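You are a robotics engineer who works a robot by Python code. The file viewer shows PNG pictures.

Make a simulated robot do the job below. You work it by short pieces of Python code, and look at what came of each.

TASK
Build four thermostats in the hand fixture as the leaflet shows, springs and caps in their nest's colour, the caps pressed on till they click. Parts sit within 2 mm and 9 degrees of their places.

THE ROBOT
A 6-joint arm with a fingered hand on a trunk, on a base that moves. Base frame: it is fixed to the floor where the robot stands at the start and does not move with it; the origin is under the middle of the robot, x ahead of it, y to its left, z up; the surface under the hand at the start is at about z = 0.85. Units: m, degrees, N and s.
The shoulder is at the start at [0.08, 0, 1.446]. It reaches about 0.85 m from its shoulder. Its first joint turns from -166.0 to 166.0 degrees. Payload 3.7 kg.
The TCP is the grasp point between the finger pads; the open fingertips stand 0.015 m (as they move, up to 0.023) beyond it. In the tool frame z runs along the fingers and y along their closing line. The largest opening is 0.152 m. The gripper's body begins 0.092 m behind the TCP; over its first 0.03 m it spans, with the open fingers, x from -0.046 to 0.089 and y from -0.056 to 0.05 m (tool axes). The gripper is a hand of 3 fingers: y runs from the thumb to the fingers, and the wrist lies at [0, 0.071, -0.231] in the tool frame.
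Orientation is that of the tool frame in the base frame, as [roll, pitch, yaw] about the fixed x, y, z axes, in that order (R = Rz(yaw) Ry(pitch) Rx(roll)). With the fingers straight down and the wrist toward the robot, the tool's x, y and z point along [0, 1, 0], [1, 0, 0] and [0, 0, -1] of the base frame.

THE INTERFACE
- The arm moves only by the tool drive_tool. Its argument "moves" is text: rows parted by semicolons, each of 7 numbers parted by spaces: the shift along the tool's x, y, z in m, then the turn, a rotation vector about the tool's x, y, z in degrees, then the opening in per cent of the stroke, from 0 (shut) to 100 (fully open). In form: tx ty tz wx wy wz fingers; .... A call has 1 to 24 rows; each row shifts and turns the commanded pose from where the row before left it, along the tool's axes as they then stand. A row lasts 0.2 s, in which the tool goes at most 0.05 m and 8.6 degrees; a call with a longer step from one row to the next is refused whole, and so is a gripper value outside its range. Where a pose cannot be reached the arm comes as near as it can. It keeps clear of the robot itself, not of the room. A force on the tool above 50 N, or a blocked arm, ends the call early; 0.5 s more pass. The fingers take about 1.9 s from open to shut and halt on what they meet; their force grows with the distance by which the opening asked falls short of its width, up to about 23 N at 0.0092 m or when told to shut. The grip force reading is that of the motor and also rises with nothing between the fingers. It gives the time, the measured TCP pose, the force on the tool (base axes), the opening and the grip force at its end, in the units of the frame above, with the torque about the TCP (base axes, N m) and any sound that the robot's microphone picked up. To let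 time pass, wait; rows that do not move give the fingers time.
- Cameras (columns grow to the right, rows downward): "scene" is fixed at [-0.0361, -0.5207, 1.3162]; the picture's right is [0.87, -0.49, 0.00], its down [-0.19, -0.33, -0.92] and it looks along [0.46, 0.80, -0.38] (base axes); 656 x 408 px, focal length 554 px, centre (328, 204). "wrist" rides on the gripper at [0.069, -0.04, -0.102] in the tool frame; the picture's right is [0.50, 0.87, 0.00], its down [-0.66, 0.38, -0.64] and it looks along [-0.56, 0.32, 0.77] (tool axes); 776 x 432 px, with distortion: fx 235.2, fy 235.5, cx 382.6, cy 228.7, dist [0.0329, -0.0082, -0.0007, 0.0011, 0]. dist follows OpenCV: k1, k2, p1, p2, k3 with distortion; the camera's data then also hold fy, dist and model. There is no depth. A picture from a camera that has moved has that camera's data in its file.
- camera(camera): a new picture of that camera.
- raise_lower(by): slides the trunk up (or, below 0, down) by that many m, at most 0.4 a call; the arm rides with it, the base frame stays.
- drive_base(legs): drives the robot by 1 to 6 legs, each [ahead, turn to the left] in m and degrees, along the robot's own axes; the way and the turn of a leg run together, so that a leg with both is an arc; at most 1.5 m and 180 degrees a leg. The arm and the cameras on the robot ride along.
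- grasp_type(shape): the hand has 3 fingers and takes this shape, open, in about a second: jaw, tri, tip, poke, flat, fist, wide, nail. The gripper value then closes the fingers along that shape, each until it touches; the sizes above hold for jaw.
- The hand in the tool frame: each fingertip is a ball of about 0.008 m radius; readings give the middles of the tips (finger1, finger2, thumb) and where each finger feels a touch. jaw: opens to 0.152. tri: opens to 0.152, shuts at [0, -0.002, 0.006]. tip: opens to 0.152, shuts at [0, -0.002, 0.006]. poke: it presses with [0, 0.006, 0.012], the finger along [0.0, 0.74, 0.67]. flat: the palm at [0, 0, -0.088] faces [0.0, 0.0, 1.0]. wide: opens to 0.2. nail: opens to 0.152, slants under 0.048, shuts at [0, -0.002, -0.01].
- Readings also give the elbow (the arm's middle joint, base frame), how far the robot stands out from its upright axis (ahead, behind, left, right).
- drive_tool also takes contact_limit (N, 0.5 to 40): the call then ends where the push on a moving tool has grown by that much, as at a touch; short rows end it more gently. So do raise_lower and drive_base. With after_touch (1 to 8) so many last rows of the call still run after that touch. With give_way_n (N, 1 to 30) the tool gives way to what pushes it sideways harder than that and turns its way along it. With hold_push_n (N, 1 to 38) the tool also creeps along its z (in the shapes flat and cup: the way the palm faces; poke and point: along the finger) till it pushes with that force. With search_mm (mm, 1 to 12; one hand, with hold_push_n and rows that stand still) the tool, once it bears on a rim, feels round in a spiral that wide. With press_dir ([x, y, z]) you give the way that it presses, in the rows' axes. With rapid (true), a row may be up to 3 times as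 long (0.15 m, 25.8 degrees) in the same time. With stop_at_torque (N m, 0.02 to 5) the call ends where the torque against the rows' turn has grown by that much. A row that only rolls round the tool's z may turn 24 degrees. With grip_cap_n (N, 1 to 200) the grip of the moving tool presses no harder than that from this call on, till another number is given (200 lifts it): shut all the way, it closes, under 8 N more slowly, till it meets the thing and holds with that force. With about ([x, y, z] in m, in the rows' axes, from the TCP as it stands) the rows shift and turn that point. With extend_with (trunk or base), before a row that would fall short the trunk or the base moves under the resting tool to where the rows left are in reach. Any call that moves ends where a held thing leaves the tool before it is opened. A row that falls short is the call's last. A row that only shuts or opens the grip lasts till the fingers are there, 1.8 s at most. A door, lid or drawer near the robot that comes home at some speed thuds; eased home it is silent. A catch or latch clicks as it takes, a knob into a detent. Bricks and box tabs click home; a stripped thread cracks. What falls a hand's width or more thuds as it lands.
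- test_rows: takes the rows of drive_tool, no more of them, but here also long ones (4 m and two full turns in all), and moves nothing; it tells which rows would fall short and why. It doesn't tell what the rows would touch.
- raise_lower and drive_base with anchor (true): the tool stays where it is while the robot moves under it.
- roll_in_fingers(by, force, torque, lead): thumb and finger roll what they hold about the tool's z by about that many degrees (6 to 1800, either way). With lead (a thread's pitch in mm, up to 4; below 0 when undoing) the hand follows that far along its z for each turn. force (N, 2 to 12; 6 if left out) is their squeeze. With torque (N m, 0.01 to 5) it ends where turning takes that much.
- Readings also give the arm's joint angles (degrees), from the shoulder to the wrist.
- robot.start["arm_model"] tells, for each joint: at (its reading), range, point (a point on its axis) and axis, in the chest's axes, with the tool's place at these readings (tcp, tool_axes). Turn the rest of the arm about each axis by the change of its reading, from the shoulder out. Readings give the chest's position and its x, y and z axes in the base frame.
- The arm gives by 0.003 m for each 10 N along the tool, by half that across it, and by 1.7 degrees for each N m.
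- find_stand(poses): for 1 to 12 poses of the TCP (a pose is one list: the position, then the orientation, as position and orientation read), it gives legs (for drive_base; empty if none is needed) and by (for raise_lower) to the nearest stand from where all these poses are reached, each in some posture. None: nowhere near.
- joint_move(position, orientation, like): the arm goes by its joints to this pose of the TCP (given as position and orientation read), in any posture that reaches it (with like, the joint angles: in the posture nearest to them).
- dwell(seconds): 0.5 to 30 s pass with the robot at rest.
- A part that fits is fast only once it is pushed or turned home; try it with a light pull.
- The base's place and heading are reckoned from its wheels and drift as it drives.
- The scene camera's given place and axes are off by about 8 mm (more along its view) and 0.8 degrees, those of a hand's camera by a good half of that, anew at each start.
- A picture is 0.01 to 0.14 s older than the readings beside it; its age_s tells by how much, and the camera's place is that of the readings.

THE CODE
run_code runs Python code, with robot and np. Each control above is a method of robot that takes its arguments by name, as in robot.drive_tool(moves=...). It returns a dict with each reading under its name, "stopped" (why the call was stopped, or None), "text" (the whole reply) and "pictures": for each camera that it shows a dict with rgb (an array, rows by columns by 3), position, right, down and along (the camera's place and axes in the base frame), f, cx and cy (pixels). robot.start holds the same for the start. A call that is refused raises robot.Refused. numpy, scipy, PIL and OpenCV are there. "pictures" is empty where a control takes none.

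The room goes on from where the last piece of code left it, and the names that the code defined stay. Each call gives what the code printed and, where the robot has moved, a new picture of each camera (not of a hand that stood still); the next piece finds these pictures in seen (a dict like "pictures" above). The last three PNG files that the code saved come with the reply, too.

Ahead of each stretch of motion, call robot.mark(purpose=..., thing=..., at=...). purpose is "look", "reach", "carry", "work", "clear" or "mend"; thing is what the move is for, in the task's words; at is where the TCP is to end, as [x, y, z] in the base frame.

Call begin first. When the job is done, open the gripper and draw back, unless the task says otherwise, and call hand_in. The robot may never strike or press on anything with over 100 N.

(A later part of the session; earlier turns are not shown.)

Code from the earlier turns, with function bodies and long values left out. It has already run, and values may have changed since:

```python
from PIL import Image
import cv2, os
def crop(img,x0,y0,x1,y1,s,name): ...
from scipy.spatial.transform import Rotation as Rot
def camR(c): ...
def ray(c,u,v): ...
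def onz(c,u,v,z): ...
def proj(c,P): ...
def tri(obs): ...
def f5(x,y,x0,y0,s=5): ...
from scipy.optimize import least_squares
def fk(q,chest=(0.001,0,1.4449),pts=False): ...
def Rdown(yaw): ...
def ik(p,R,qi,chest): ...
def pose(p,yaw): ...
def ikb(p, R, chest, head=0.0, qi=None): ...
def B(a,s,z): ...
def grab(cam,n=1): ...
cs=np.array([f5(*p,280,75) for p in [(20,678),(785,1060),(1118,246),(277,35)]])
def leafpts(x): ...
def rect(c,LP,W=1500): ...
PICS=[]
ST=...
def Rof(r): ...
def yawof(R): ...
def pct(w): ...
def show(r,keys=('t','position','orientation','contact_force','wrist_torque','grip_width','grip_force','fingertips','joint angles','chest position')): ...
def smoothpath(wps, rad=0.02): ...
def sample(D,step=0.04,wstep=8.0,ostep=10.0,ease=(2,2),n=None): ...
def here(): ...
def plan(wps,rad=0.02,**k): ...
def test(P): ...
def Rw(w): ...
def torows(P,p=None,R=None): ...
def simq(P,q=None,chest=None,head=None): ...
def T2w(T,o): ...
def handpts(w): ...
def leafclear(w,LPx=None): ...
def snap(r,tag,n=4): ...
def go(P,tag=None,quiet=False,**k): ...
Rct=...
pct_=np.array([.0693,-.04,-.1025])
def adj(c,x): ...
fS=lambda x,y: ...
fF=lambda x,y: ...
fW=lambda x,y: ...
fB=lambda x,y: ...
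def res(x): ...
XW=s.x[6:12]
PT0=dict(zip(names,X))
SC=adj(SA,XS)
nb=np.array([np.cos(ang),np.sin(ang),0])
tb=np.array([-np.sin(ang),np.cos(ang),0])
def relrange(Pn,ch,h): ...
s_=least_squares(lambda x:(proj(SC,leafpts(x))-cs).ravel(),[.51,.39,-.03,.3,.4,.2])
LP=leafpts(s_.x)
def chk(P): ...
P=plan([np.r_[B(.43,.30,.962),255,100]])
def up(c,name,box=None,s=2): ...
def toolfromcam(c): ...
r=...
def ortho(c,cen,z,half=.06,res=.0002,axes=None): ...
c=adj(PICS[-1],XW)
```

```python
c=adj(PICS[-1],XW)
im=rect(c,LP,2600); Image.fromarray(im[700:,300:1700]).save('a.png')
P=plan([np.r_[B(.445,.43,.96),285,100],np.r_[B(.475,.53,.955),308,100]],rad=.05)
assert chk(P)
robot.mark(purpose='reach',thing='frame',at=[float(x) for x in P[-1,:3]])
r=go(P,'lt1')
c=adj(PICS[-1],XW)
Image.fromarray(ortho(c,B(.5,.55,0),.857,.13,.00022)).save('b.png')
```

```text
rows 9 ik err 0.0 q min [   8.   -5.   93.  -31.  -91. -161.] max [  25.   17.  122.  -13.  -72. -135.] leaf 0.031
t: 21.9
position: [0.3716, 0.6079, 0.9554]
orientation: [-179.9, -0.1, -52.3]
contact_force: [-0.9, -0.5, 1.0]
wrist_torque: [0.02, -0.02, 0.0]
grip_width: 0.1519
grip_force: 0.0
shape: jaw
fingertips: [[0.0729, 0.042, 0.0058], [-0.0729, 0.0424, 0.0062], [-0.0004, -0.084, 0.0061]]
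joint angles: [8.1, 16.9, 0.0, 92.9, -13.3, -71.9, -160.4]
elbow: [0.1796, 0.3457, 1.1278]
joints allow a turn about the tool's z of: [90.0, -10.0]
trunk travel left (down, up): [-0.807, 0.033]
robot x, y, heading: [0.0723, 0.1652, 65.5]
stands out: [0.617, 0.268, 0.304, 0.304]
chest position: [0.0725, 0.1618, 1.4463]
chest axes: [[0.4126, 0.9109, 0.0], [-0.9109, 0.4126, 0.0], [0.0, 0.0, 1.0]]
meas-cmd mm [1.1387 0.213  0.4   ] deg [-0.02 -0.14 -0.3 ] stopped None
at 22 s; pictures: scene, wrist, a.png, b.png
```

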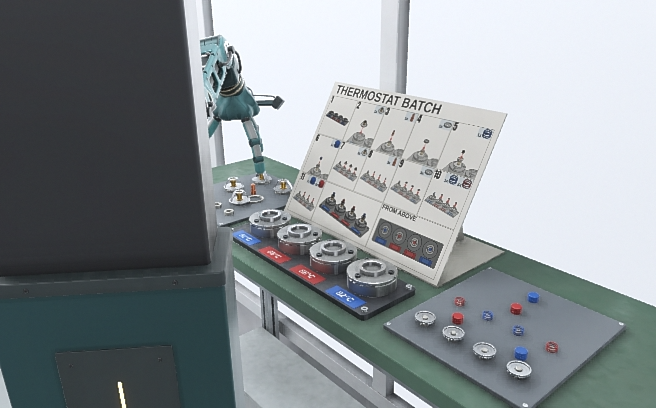

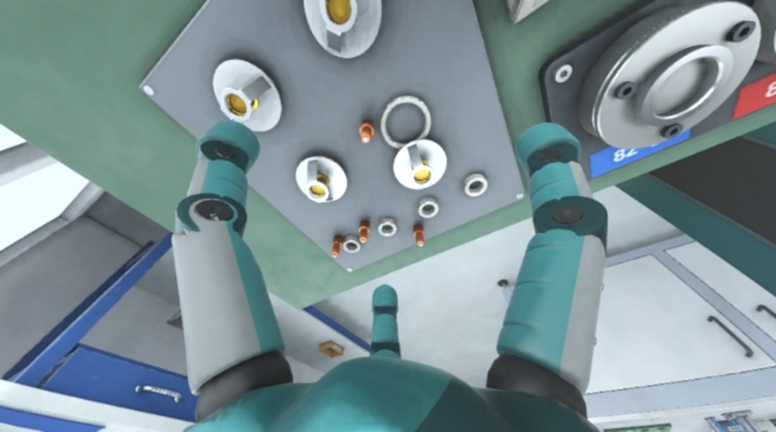

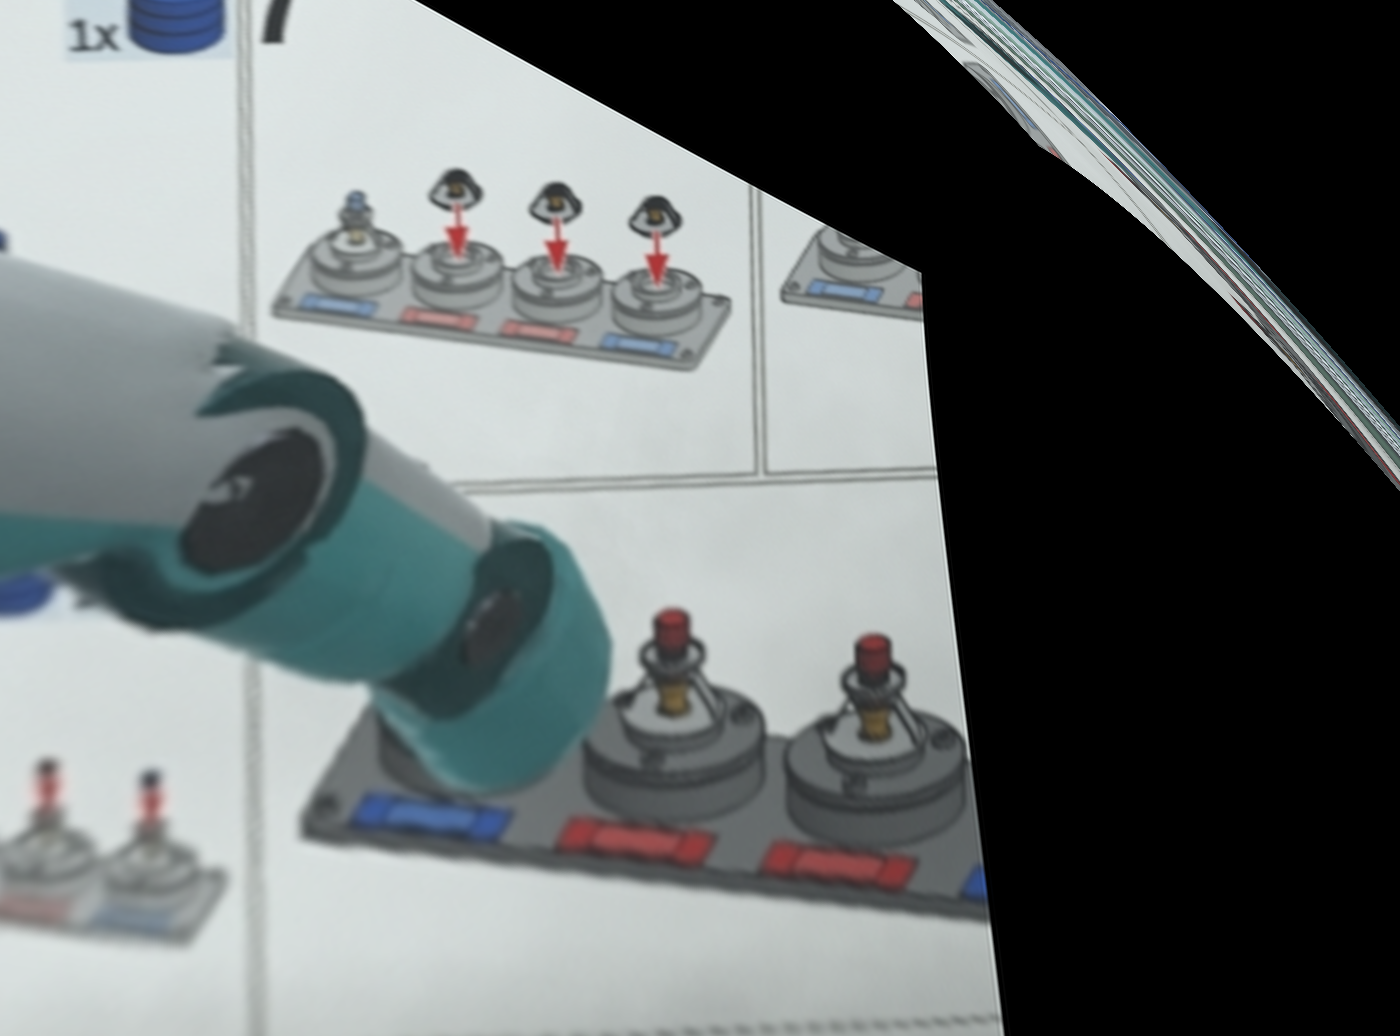

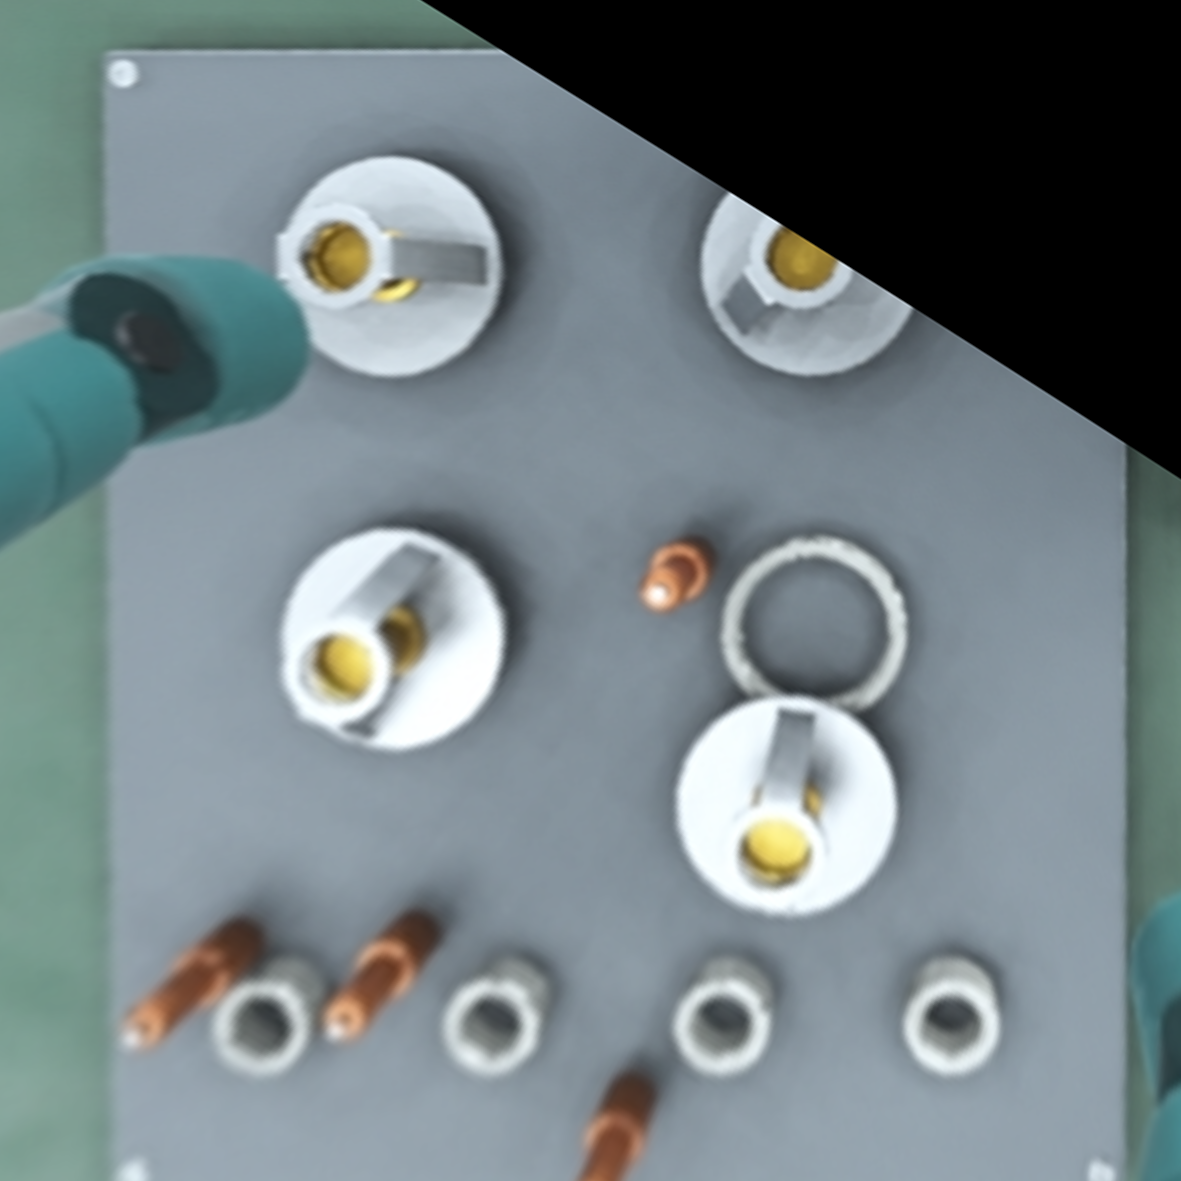

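```python
from scipy.ndimage import map_coordinates, gaussian_filter
KW={k:PICS[0][k] for k in ('f','fy','cx','cy','dist')}
EXT=np.array(XW)     # camera offset in its own axes: 3 shifts, 3 turns
def mkcam(p,R,ext=None,rgb=None):
    e=EXT if ext is None else ext
    Rc=R@Rct; d=dict(KW); d['position']=p+R@pct_+Rc@e[:3]; R2=Rc@Rot.from_rotvec(e[3:]).as_matrix()
    d['right'],d['down'],d['along']=R2.T; d['rgb']=rgb; return d
def prior(c):
    p1,R1=toolfromcam(c); p1=p1-[0,0,.0007]; p2=np.array(c['r']['position']); R2=Rof(c['r'])
    return (p1+p2)/2, Rot.from_matrix([R1,R2]).mean().as_matrix()
def cam(c):
    if 'pose' not in c: c['pose']=prior(c)
    return mkcam(*c['pose'],rgb=c['rgb'])
def circ(cen,r,th): return np.array(cen)+r*np.stack([np.cos(th),np.sin(th),0*th],1)
def fingermask(rgb):
    f=rgb.astype(float); R,G,Bl=f[...,0],f[...,1],f[...,2]
    m=((G-R>18)&(Bl-R>18)&(np.abs(G-Bl)<16)&(R<0.8*G)).astype(np.uint8)
    return cv2.dilate(cv2.morphologyEx(m,cv2.MORPH_OPEN,np.ones((3,3))),np.ones((7,7)))>0
def edges(cm,cen,r,pol=-1,win=3.0,n=90,ch='gray',thr=4,arc=None,mask=None):
    rgb=cm['rgb'].astype(float)
    g={'gray':lambda:rgb.mean(2),'red':lambda:rgb[...,0]-rgb[...,1:].mean(2),'blue':lambda:rgb[...,2]-rgb[...,:2].mean(2),'brass':lambda:rgb[...,0]-rgb[...,2]}[ch]()
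    th=np.linspace(0,2*np.pi,n,endpoint=False) if arc is None else np.radians(np.linspace(arc[0],arc[1],n))
    p=proj(cm,circ(cen,r,th)); t=proj(cm,circ(cen,r,th+1e-3))-p; nr=np.stack([t[:,1],-t[:,0]],1); nr/=np.linalg.norm(nr,axis=1)[:,None]
    o=proj(cm,circ(cen,r*1.01,th))-p; nr*=np.sign((nr*o).sum(1))[:,None]
    s=np.arange(-win-1,win+1.01,.125); Q=p[:,None]+s[None,:,None]*nr[:,None]
    v=map_coordinates(g,[Q[...,1],Q[...,0]],order=3,mode='nearest'); d=(v[:,8:]-v[:,:-8]); sm=s[4:-4]
    d=np.abs(d) if pol==0 else d*pol
    m=fingermask(cm['rgb']) if mask is None else mask; out=[]; H,W=g.shape
    for i in range(n):
        k=int(np.argmax(d[i]))
        if k<2 or k>len(sm)-3 or d[i,k]<thr: continue
        a,b,cc=d[i,k-1:k+2]; e=p[i]+(sm[k]+.125*.5*(a-cc)/(a-2*b+cc-1e-9))*nr[i]
        if not(2<e[0]<W-3 and 2<e[1]<H-3) or m[int(e[1]),int(e[0])]: continue
        out.append(e)
    return np.array(out).reshape(-1,2)
def undist(uv):
    K=np.array([[KW['f'],0,KW['cx']],[0,KW['fy'],KW['cy']],[0,0,1]])
    q=cv2.undistortPointsIter(np.asarray(uv,float).reshape(-1,1,2),K,np.array(KW['dist']),None,None,(3,50,1e-9))[:,0]
    return np.c_[q,np.ones(len(q))]
def cres(cm,q,cen,r):
    # px distance of edge rays q from a level circle
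    R=camR(cm); d=q@R.T; o=cm['position']; t=(cen[2]-o[2])/d[:,2]; X=o[:2]+t[:,None]*d[:,:2]-np.array(cen[:2]); rr=np.linalg.norm(X,axis=1); u=X/rr[:,None]
    gr=np.stack([t*((R[:2,k]-d[:,:2]*R[2,k]/d[:,2:3])*u).sum(1) for k in (0,1)],1)
    return (rr-r)/np.linalg.norm(gr,axis=1)*KW['f']
def fitc(cm,cen,r,free='xyr',wins=(6,3,1.5),**k):
    x=np.r_[cen,r].astype(float); idx=['xyzr'.index(a) for a in free]
    for w in wins:
        E=edges(cm,x[:3],x[3],win=w,**k)
        if len(E)<8: return None,E,9
        q=undist(E)
        def f(y):
            z=x.copy(); z[idx]=y; return cres(cm,q,z[:3],z[3])
        s=least_squares(f,x[idx],loss='cauchy',f_scale=max(.25,w/6),x_scale=1e-3); x[idx]=s.x
    good=np.abs(s.fun)<.7
    return x,E[good],np.sqrt(np.mean(s.fun[good]**2))
def draw(cm,items,name,box=None,s=4,pts=()):
    box=box or (0,0,776,432); x0,y0,x1,y1=[int(b) for b in box]; x0=max(x0,0); y0=max(y0,0)
    im=cv2.resize(cm['rgb'][y0:y1,x0:x1],None,fx=s,fy=s,interpolation=cv2.INTER_CUBIC)
    T=lambda p:(p-[x0,y0]+.5)*s-.5
    for it in items:
        for p in T(proj(cm,circ(it[:3],it[3],np.linspace(0,2*np.pi,48,endpoint=False)))): cv2.circle(im,tuple(int(round(a)) for a in p),1,(255,0,255),-1)
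    for E in pts:
        for p in T(np.array(E).reshape(-1,2)): cv2.circle(im,tuple(int(round(a)) for a in p),1,(0,255,0),-1)
    if name: Image.fromarray(im).save(name)
    return im
V={c['tag']:c for c in PICS}
NE={1:PT0['nest1'],2:PT0['nest2'],3:PT0['n3'],4:PT0['n4']}
ims=[]
for tag,ns in [('leaf',(4,3)),('n4a',(4,3)),('n1a',(1,2)),('lt1',(1,))]:
    cm=cam(V[tag]); it=[]; ee=[]
    for k in ns:
        x,E,e=fitc(cm,np.r_[NE[k][:2],.879],.041,wins=(8,4,2),thr=8); print(tag,k,x,len(E),e); it.append(x); ee.append(E)
    if tag=='n1a': draw(cm,it,'a.png',(320,0,500,250),5,ee)
    if tag=='lt1': draw(cm,it,'b.png',(540,0,776,180),5,ee)
    if tag=='n4a': draw(cm,it,'c.png',(340,100,540,280),5,ee)
```

```text
leaf 4 [0.4066 0.136  0.879  0.0408] 84 0.21567473876437626
leaf 3 [0.389  0.2288 0.879  0.0407] 89 0.20277423442789808
n4a 4 [0.4063 0.1366 0.879  0.0409] 82 0.21548304365824725
n4a 3 [0.3885 0.2295 0.879  0.0407] 90 0.22880817814146467
n1a 1 [0.3538 0.4161 0.879  0.0407] 87 0.18444038157145187
n1a 2 [0.3711 0.3228 0.879  0.0408] 90 0.23896627671657317
lt1 1 [0.3546 0.4149 0.879  0.0411] 67 0.25690522166601687
at 22 s; pictures: c.png, a.png, b.png
```

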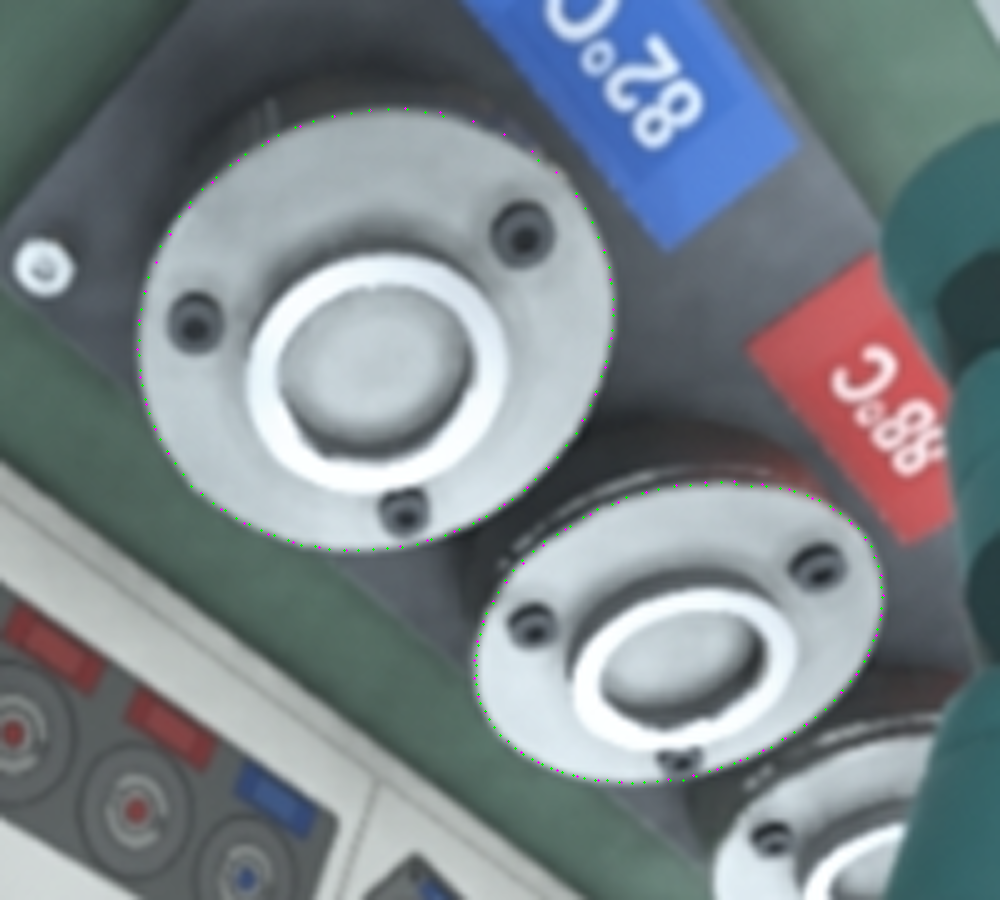

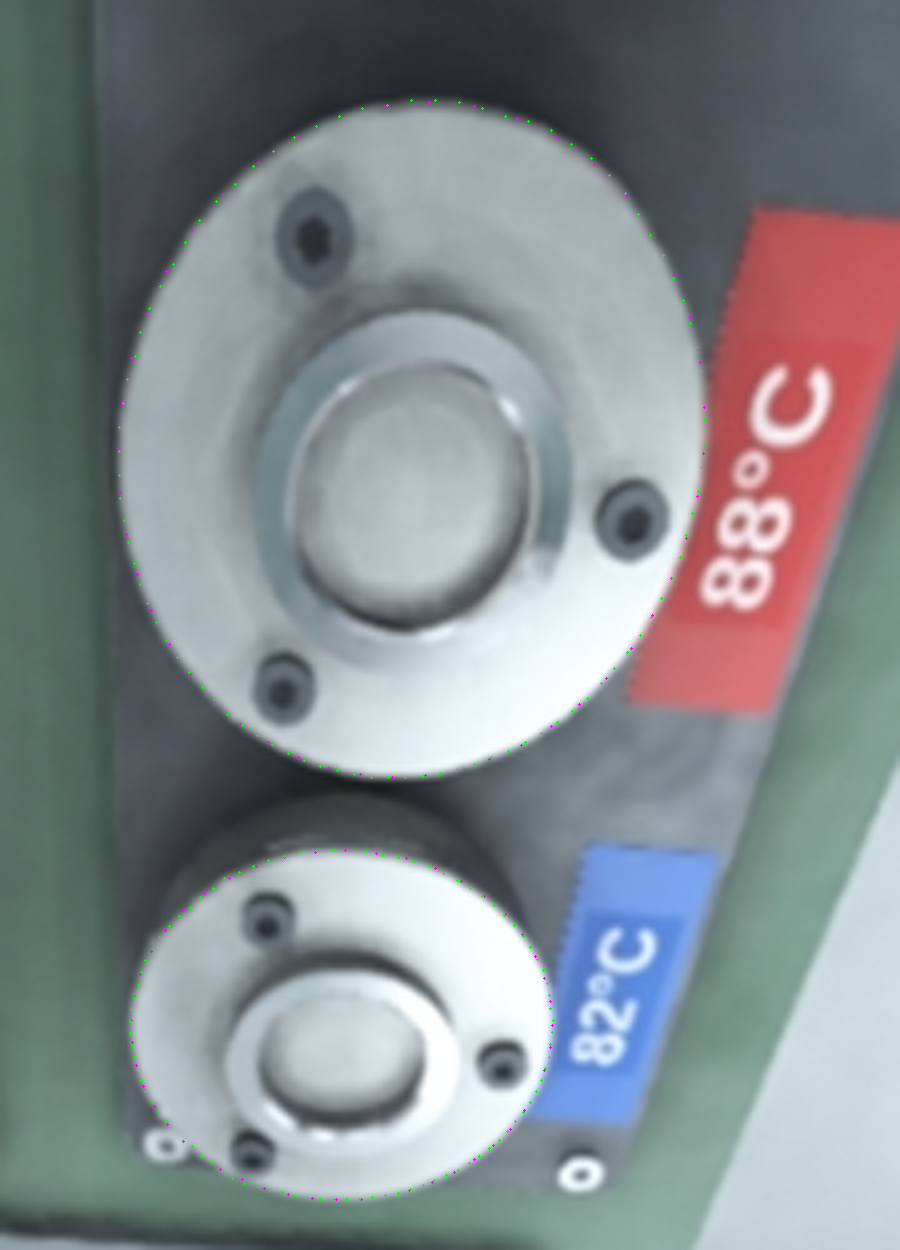

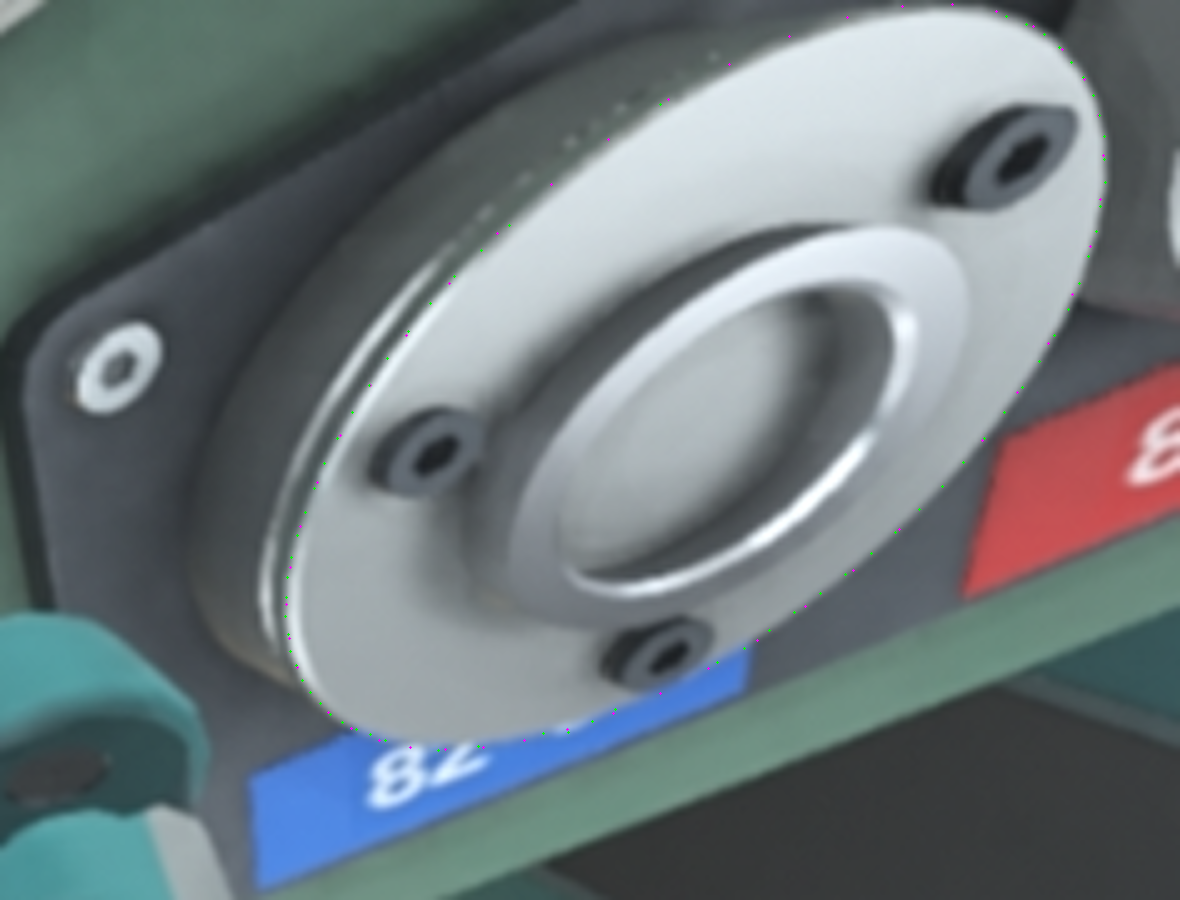

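```python
from scipy.sparse import lil_matrix
PAR={}; SIG={}; LM={}; OBS={}
def addp(n,v,s=None):
    if n not in PAR: PAR[n]=float(v)
    if s is not None: SIG[n]=(float(v),s)
def addlm(name,xy,z,r,obj=None,**opt):
    # z, r: (parameter name, first value); obj: name of the shared x,y
    obj=obj or name; addp(obj+'.x',xy[0]); addp(obj+'.y',xy[1]); addp(*z); addp(*r); LM[name]=dict(k=(obj+'.x',obj+'.y',z[0],r[0]),opt=opt)
def lmv(n,P=None): P=PAR if P is None else P; return np.array([P[k] for k in LM[n]['k']])
def xy(o): return np.array([PAR[o+'.x'],PAR[o+'.y']])
def arcfor(cm,cen,side,half=80):
    d=np.array(cen[:2])-cm['position'][:2]; a=np.degrees(np.arctan2(d[1],d[0]))+(180 if side=='near' else 0); return (a-half,a+half)
def lmopt(cm,n,x):
    o=dict(LM[n]['opt']); side=o.pop('side',None); half=o.pop('half',80)
    if side: o['arc']=arcfor(cm,x,side,half)
    return o
def observe(tag,n,wins=(3,1.5),free='xy',verbose=False,minn=None,start=None):
    cm=cam(V[tag]); x=lmv(n) if start is None else start; o=lmopt(cm,n,x)
    uv=proj(cm,x[:3])[0]
    if not((x[:3]-cm['position'])@cm['along']>0.03 and -20<uv[0]<796 and -30<uv[1]<400): return None
    x2,E,e=fitc(cm,x[:3],x[3],free=free,wins=wins,**o)
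    N=o.get('n',90)
    if x2 is None or len(E)<(minn or .5)*N: 
        if verbose: print(tag,n,'not found')
        return None
    if verbose: print(tag,n,((x2-x)*1e3).round(2),len(E),round(e,2))
    OBS[(tag,n)]=(undist(E),E); return x2
PRE={'start','leaf'}
def ba(tags=None,fixed=(),verbose=True,fixext=False):
    global EXT
    tags=tags or sorted({t for t,_ in OBS}); obs=[(k,v) for k,v in OBS.items() if k[0] in tags]
    names=sorted({a for (t,n),_ in obs for a in LM[n]['k']}|{'drift.x','drift.y','drift.a'}); names=[n for n in names if n not in fixed]
    for n in ('drift.x','drift.y','drift.a'): addp(n,0,.003 if n!='drift.a' else .005)
    pr={t:prior(V[t]) for t in tags}; x0=[EXT]
    for t in tags:
        p,R=V[t].get('pose0',V[t].get('pose',pr[t])); x0.append(np.r_[p-pr[t][0],Rot.from_matrix(R@pr[t][1].T).as_rotvec()])
    x0=np.r_[np.concatenate(x0),[PAR[n] for n in names]]; nt=6+6*len(tags); ix={n:nt+i for i,n in enumerate(names)}
    def unpack(x):
        P=dict(PAR); P.update(zip(names,x[nt:])); poses={}; raw={}
        for i,t in enumerate(tags):
            d=x[6+6*i:12+6*i]; p=pr[t][0]+d[:3]; R=Rot.from_rotvec(d[3:]).as_matrix()@pr[t][1]; raw[t]=(p,R)
            if t in PRE:
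                D=Rot.from_rotvec([0,0,P['drift.a']]).as_matrix(); o=np.array([.42,.115,0]); p=D@(p-o)+o+[P['drift.x'],P['drift.y'],0]; R=D@R
            poses[t]=(p,R)
        return P,poses,raw
    def f(x,sp=False):
        P,poses,_=unpack(x); C={t:mkcam(*poses[t],ext=x[:6]) for t in tags}; r=[]; dep=[]
        r.append((x[:6]-EXT)/1e-6 if fixext else x[:6]/np.r_[[.004]*3,[.007]*3]); dep.append(list(range(6)))
        for i,t in enumerate(tags):
            r.append(x[6+6*i:12+6*i]/np.r_[[.0004]*3,[.0012]*3]); dep.append(list(range(6+6*i,12+6*i)))
        for n in names:
            if n in SIG: r.append([(P[n]-SIG[n][0])/SIG[n][1]]); dep.append([ix[n]])
        for (t,n),(q,E) in obs:
            v=lmv(n,P); e=cres(C[t],q,v[:3],v[3])/.25; e=np.sign(e)*np.sqrt(2*2.25*(np.sqrt(1+e*e/2.25)-1))
            r.append(e*np.sqrt(min(1,6/len(q)))); i=tags.index(t)
            dep.append(list(range(6))+list(range(6+6*i,12+6*i))+[ix[a] for a in LM[n]['k'] if a in ix]+([ix[a] for a in ('drift.x','drift.y','drift.a') if a in ix] if t in PRE else []))
        if all(f'n{k}.x' in ix for k in (1,2,3,4)):
            N=np.array([[P[f'n{k}.x'],P[f'n{k}.y']] for k in (1,2,3,4)]); r.append(np.diff(N,2,axis=0).ravel()/5e-5); dep.append([ix[f'n{k}.{a}'] for k in (1,2,3,4) for a in 'xy'])
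        if sp:
            S=lil_matrix((sum(map(len,r)),len(x)),dtype=int); k=0
            for a,d in zip(r,dep): S[k:k+len(a),d]=1; k+=len(a)
            return S.tocsr()
        return np.concatenate(r)
    from scipy.optimize._numdiff import approx_derivative, group_columns
    S=f(x0,True); G=group_columns(S); x=x0.copy()
    for it in range(8):
        r0=f(x); J=approx_derivative(f,x,method='2-point',abs_step=1e-7,f0=r0,sparsity=(S,G)); H=(J.T@J).toarray()+np.eye(len(x))*1e3
        dx=-np.linalg.solve(H,J.T@r0); x+=dx
        if np.abs(dx).max()<2e-6: break
    P,poses,raw=unpack(x); PAR.update(P); EXT=x[:6].copy(); sd=np.sqrt(np.diag(np.linalg.inv(H)))
    for t in tags: V[t]['pose']=poses[t]; V[t]['pose0']=raw[t]
    global SD; SD={n:sd[i] for n,i in ix.items()}
    if verbose:
        print('ext',(EXT*1e3).round(2),'sd',(sd[:6]*1e3).round(2))
        for i,t in enumerate(tags[-12:] if verbose==2 else tags): i=tags.index(t); print(' ',t,(x[6+6*i:12+6*i]*1e3).round(2))
        bad=[(t,n,round(float(np.sqrt(np.mean(cres(cam(V[t]),q,lmv(n)[:3],lmv(n)[3])**2))),2)) for (t,n),(q,E) in obs]
        print('worst',sorted(bad,key=lambda a:-a[2])[:8])
def pp(pre):
    print({n:(round(v*1e3,2),round(SD.get(n,0)*1e3,2)) for n,v in PAR.items() if any(n.startswith(a) for a in pre)})
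N0={1:(.3540,.4158),2:(.3711,.3228),3:(.3885,.2295),4:(.4063,.1366)}
for k in N0:
    addlm(f'n{k}',N0[k],('z.nest',.879),('r.nest',.0408),thr=8)
cm=cam(V['n1a'])
for uv in [(382.4,47.3),(446.2,104),(376.3,137.8)]:
    d=onz(cm,*uv,.882)[:2]-N0[2]; print(np.linalg.norm(d),np.degrees(np.arctan2(d[1],d[0])))
Image.fromarray(np.hstack([ortho(cam(V[t]),np.array(N0[k]),.886,.03,.0001) for t,k in [('n1a',2),('lt1',1),('n4a',4)]])).save('a.png')
```

```text
0.03133741077959969 -49.55738122387434
0.031871395567317606 -169.7224946469752
0.031660424595473115 70.92965101427086
at 22 s; pictures: a.png
```

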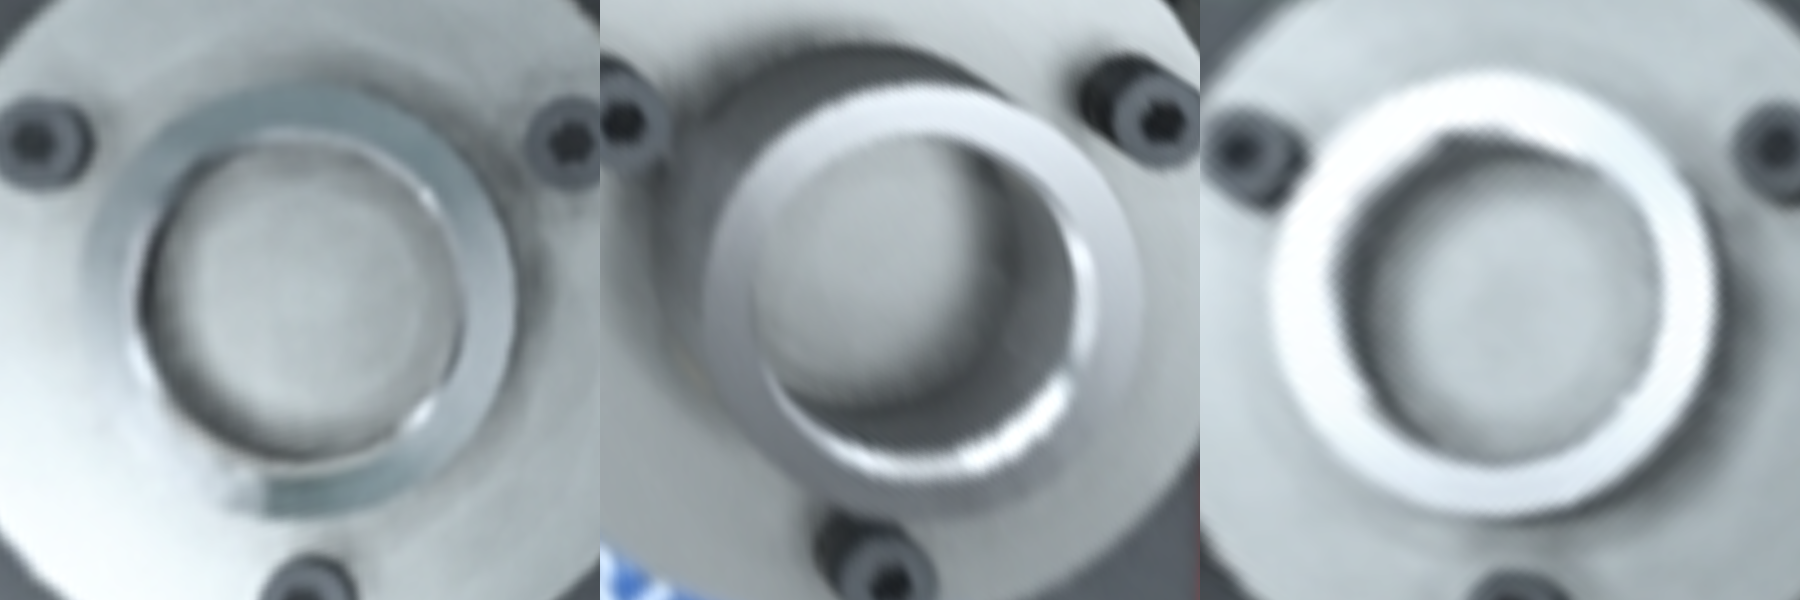

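```python
for k in N0:
    for j,a in enumerate((70.5,190.5,-49.5)):
        addlm(f'sc{k}{j}',np.array(N0[k])+.0316*np.array([np.cos(np.radians(a)),np.sin(np.radians(a))]),('z.scr',.882),('r.hex',.0018),pol=1,n=16,thr=3)
    addlm(f'ring{k}',N0[k],('z.ring',.886),('r.ring',.0217),obj=f'n{k}',pol=-1,side='near',half=75,n=40,thr=10)
O=lambda u,v:B(.5-(v-590.5)*.00022,.55-(u-590.5)*.00022,0)[:2]
for n,uv in dict(A=(787,803),B=(393,638),C=(391,266),D=(811,265)).items():
    addlm('f'+n,O(*uv),('z.fl'+n,.857),('r.fl',.0242),thr=8,n=60)
for i,u in enumerate((263,493,722,951)):
    addlm(f'h{i}',onz(cam(V['lt1']),*proj(cam(V['lt1']),np.r_[O(u,1024),.857])[0],.859)[:2],('z.hold',.859),('r.holdin',.0062),pol=1,n=24,thr=8)
for i,uv in enumerate([(123,73),(131,1172),(1101,1170)]):
    addlm(f'ls{i}',onz(cam(V['lt1']),*proj(cam(V['lt1']),np.r_[O(*uv),.857])[0],.848)[:2],('z.tray',.848),('r.ts',.0035),n=16,thr=5)
for n in ('tscr','tscr2','tscr3'): addlm(n,PT0[n][:2],('z.tray',.848),('r.ts',.0035),n=16,thr=5)
addlm('fs1',PT0['fscr1'][:2],('z.fs',.853),('r.fs',.0045),n=20,thr=8); addlm('fs2',PT0['fscr2'][:2],('z.fs',.853),('r.fs',.0045),n=20,thr=8)
cm=cam(V['n1a']); addlm('fs3',onz(cm,*f5(981,675,240,100),.853)[:2],('z.fs',.853),('r.fs',.0045),n=20,thr=8); addlm('fs4',onz(cam(V['lt1']),*f5(118,368,540,0),.853)[:2],('z.fs',.853),('r.fs',.0045),n=20,thr=8)
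for n,src,chn in [('capB1','bcapfar','blue'),('capR1','rcapfar','red'),('capR2','rcapnear','red'),('capB2','bcapnear','blue')]:
    addlm(n+'t',PT0[src][:2],('z.captop',.858),('r.cap',.008),obj=n,side='far',n=24,ch=chn,thr=10)
    addlm(n+'b',PT0[src][:2],('z.capbot',.848),('r.cap',.008),obj=n,side='near',n=24,ch=chn,thr=10)
for n,src in [('sB1','bspr1'),('sB2','bspr2'),('sR1','rspr1'),('sR2','rspr2')]:
    addlm(n+'peg',PT0[src][:2],('z.speg',.855),('r.speg',.0037),n=20,thr=8)
for i in (1,2,3,4): addlm(f'd{i}',PT0[f'disc{i}'][:2],('z.disc',.860),('r.disc',.0165),side='far',half=100,n=40,thr=8)
VIS={'start':['tscr2','tscr3','capB1t','capB1b','capR1t','capR1b','capB2t','capB2b','capR2t','sB1peg','sB2peg','sR2peg','d2'],
 'leaf':['n4','n3','ring4','ring3','sc40','sc41','sc42','sc31','sc32','sc22','fs1','fs2','tscr','capB1t','capB1b','capR1t','capR1b','capR2t','capR2b','sB1peg','sR1peg','d1'],
 'n1a':['n1','n2','ring1','sc10','sc11','sc12','sc20','sc21','sc22','fs3','fA','fB','fD','h3','ls2','ls1'],
 'lt1':['n1','ring1','sc10','sc11','sc12','fs4','fA','fB','fC','fD','h0','h1','h2','h3','ls0','ls1','ls2']}
VIS['n4a']=VIS['leaf']
for rep in range(2):
    for t,l in VIS.items():
        for n in l: observe(t,n,wins=(3,2,1.5) if rep==0 else (1.5,),verbose=rep==1 and t in('n1a','lt1'))
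    ba()
pp(['z.','r.','n','f','drift'])
```

```text
ext [-1.41 -5.53 -4.9  -2.75 -1.27 -9.36] sd [0.93 2.37 2.8  1.86 1.39 1.31]
  leaf [ 0.02  0.05  0.4  -0.55 -0.44  0.86]
  lt1 [-0.02  0.11 -0.31  0.06  0.16 -0.73]
  n1a [ 0.12 -0.25  0.11 -0.3  -0.23  1.44]
  n4a [-0.09  0.14 -0.16  0.65  0.17 -0.61]
  start [-0.02 -0.04 -0.03 -0.01 -0.14 -0.76]
worst [('leaf', 'sc40', 0.95), ('n1a', 'sc10', 0.9), ('start', 'capR1b', 0.36), ('lt1', 'ring1', 0.35), ('lt1', 'n1', 0.34), ('start', 'sB1peg', 0.32), ('n1a', 'h3', 0.32), ('n4a', 'n3', 0.32)]
n1a n1 [-0.09  0.26  0.    0.  ] 87 0.21
n1a n2 [-0.01 -0.16  0.    0.  ] 86 0.23
n1a ring1 [-0.28 -0.07  0.    0.  ] 40 0.14
n1a sc10 [-0.83 -0.27  0.    0.  ] 10 0.15
n1a sc11 not found
n1a sc12 [ 0.72 -0.21  0.    0.  ] 16 0.09
n1a sc20 [-0.01  0.04  0.    0.  ] 16 0.1
n1a sc21 [-0.02  0.13  0.    0.  ] 16 0.28
n1a sc22 [-0.11  0.04  0.    0.  ] 16 0.19
n1a fs3 [-0.14  0.26  0.    0.  ] 20 0.17
n1a fA [ 0.01 -0.1   0.    0.  ] 38 0.27
n1a fB [ 0.08 -0.2   0.    0.  ] 48 0.21
n1a fD not found
n1a h3 [-0.57  0.46  0.    0.  ] 24 0.31
n1a ls2 not found
n1a ls1 not found
lt1 n1 [0.13 0.07 0.   0.  ] 67 0.3
lt1 ring1 [ 0.25 -0.32  0.    0.  ] 32 0.14
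lt1 sc10 [-0.21 -0.13  0.    0.  ] 16 0.13
lt1 sc11 [1.35 0.66 0.   0.  ] 9 0.23
lt1 sc12 not found
lt1 fs4 [0.48 0.97 0.   0.  ] 20 0.23
lt1 fA [ 0.02 -0.01  0.    0.  ] 60 0.16
lt1 fB [-0.01  0.02  0.    0.  ] 55 0.18
lt1 fC [0.   0.01 0.   0.  ] 47 0.14
lt1 fD [ 0. -0.  0.  0.] 32 0.08
lt1 h0 [ 0.02 -0.01  0.    0.  ] 24 0.14
lt1 h1 [-0.04  0.01  0.    0.  ] 24 0.17
lt1 h2 [ 0.02 -0.    0.    0.  ] 24 0.24
lt1 h3 [ 0.07 -0.01  0.    0.  ] 23 0.18
lt1 ls0 [0.16 0.01 0.   0.  ] 16 0.19
lt1 ls1 [-0.05 -0.    0.    0.  ] 14 0.11
lt1 ls2 [-0.08  0.06  0.    0.  ] 10 0.28
ext [-1.8  -5.46 -4.99 -2.55 -1.12 -8.5 ] sd [0.92 2.37 2.8  1.69 1.36 1.3 ]
  leaf [ 0.02  0.05  0.44 -0.63 -0.47  0.8 ]
  lt1 [-0.03  0.11 -0.4  -0.07 -0.22 -1.07]
  n1a [ 0.14 -0.26  0.14  0.17  0.2   1.25]
  n4a [-0.09  0.15 -0.15  0.49  0.13 -0.14]
  start [-0.03 -0.04 -0.02 -0.03 -0.08 -0.65]
worst [('leaf', 'sc40', 0.95), ('lt1', 'n1', 0.38), ('start', 'capR1b', 0.36), ('start', 'sB1peg', 0.31), ('n1a', 'h3', 0.3), ('leaf', 'n3', 0.29), ('leaf', 'sc31', 0.29), ('n1a', 'n1', 0.29)]
{'n1.x': (np.float64(354.97), np.float64(0.59)), 'n1.y': (np.float64(415.72), np.float64(0.43)), 'z.nest': (np.float64(877.15), np.float64(3.67)), 'r.nest': (np.float64(40.96), np.float64(0.12)), 'n2.x': (np.float64(372.25), np.float64(0.61)), 'n2.y': (np.float64(322.37), np.float64(0.34)), 'n3.x': (np.float64(389.54), np.float64(0.65)), 'n3.y': (np.float64(229.02), np.float64(0.43)), 'n4.x': (np.float64(406.84), np.float64(0.72)), 'n4.y': (np.float64(135.69), np.float64(0.63)), 'z.scr': (np.float64(882.14), np.float64(3.67)), 'r.hex': (np.float64(2.14), np.float64(0.03)), 'z.ring': (np.float64(885.28), np.float64(3.67)), 'r.ring': (np.float64(21.82), np.float64(0.11)), 'fA.x': (np.float64(354.91), np.float64(0.68)), 'fA.y':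 (np.float64(581.89), np.float64(0.76)), 'z.flA': (np.float64(858.15), np.float64(3.71)), 'r.fl': (np.float64(23.74), np.float64(0.11)), 'fB.x': (np.float64(375.06), np.float64(0.76)), 'fB.y': (np.float64(672.1), np.float64(1.03)), 'z.flB': (np.float64(857.8), np.float64(3.76)), 'fC.x': (np.float64(454.27), np.float64(0.84)), 'fC.y': (np.float64(686.98), np.float64(1.16)), 'z.flC': (np.float64(857.4), np.float64(3.81)), 'fD.x': (np.float64(470.73), np.float64(0.84)), 'fD.y': (np.float64(597.47), np.float64(0.86)), 'z.flD': (np.float64(857.77), np.float64(3.9)), 'z.hold': (np.float64(856.19), np.float64(3.7)), 'r.holdin': (np.float64(6.39), np.float64(0.07)), 'z.tray': (np.float64(851.32), np.float64(12.85)), 'r.ts': (np.float64(3.06), np.float64(0.19)), 'fs1.x': (np.float64(354.97), np.float64(1.41)), 'fs1.y': (np.float64(76.68), np.float64(2.56)), 'z.fs': (np.float64(862.03), np.float64(15.51)), 'r.fs': (np.float64(5.0), np.float64(0.38)), 'fs2.x': (np.float64(448.64), np.float64(5.75)), 'fs2.y': (np.float64(93.94), np.float64(3.79)), 'fs3.x': (np.float64(288.78), np.float64(7.87)), 'fs3.y': (np.float64(445.99), np.float64(11.81)), 'fs4.x': (np.float64(384.35), np.float64(5.45)), 'fs4.y': (np.float64(472.43), np.float64(8.13)), 'z.captop': (np.float64(862.43), np.float64(4.31)), 'r.cap': (np.float64(7.72), np.float64(0.11)), 'z.capbot': (np.float64(852.66), np.float64(4.38)), 'z.speg': (np.float64(855.46), np.float64(4.31)), 'r.speg': (np.float64(3.64), np.float64(0.05)), 'z.disc': (860.0, 0.0), 'r.disc': (16.5, 0.0), 'drift.x': (np.float64(-0.45), np.float64(0.56)), 'drift.y': (np.float64(0.53), np.float64(0.55)), 'drift.a': (np.float64(1.07), np.float64(1.44))}
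at 22 s; pictures: none, as the robot has not moved
```

```python
def pp(pre):
    print('; '.join(f"{n} {v*1e3:.2f}±{SD.get(n,0)*1e3:.2f}" for n,v in PAR.items() if any(n.startswith(a) for a in pre)))
def snap(r,tag,n=4):
    c,_=grab('wrist',n); c['tag']=tag; c['r']={k:v for k,v in r.items() if k!='pictures'}; c['cmd']=(ST['p'].copy(),ST['R'].copy()); PICS.append(c); V[tag]=c; return c
def mark(purpose,thing,at): robot.mark(purpose=purpose,thing=thing,at=[round(float(x),4) for x in at[:3]])
P=plan([np.r_[xy('fC'),.968,292,42]])
assert chk(P); test(P)
mark('reach','frame',np.r_[xy('fC'),.866])
r=go(P,'fC0',quiet=True)
r=robot.raise_lower(by=-0.06); print(r['text']); ST['r']=r; ST['p']=ST['p']+[0,0,-.06]
c=snap(r,'fC1')
print('meas-cmd',(np.array(r['position'])-ST['p'])*1e3)
up(c,'a.png',(240,60,540,330),4)
```

```text
rows 8 ik err 0.0 q min [   8.   18.   55.  -24.  -72. -160.] max [   9.   40.   91.  -14.  -63. -141.] leaf 0.071
8 every row is in reach
fingertips at the last pose, as now bent (base frame): [[0.443, 0.603, 0.961], [0.389, 0.739, 0.962], [0.533, 0.718, 0.961]]
meas-cmd mm [ 1.3301 -0.3838  0.5   ] deg [-0.11  0.28  0.1 ] stopped None
t: 25.2
position: [0.4566, 0.6872, 0.9093]
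orientation: [179.8, 0.0, -67.8]
contact_force: [0.2, 0.1, -0.6]
wrist_torque: [0.02, -0.02, 0.01]
grip_width: 0.0643
grip_force: 0.0
shape: jaw
fingertips: [[0.0351, 0.0202, 0.0059], [-0.0346, 0.0199, 0.0063], [-0.0006, -0.0403, 0.0057]]
joint angles: [9.4, 40.6, 0.0, 54.6, -23.8, -62.6, -141.1]
elbow: [0.2434, 0.44, 1.1483]
trunk travel left (down, up): [-0.747, 0.093]
robot x, y, heading: [0.0723, 0.1652, 65.5]
stands out: [0.701, 0.268, 0.304, 0.304]
chest position: [0.0733, 0.1617, 1.3862]
chest axes: [[0.4126, 0.9109, 0.0], [-0.9109, 0.4126, 0.0], [0.0, 0.0, 1.0]]
meas-cmd [2.3301 0.2162 1.3   ]
at 25 s; pictures: scene, wrist, a.png
```

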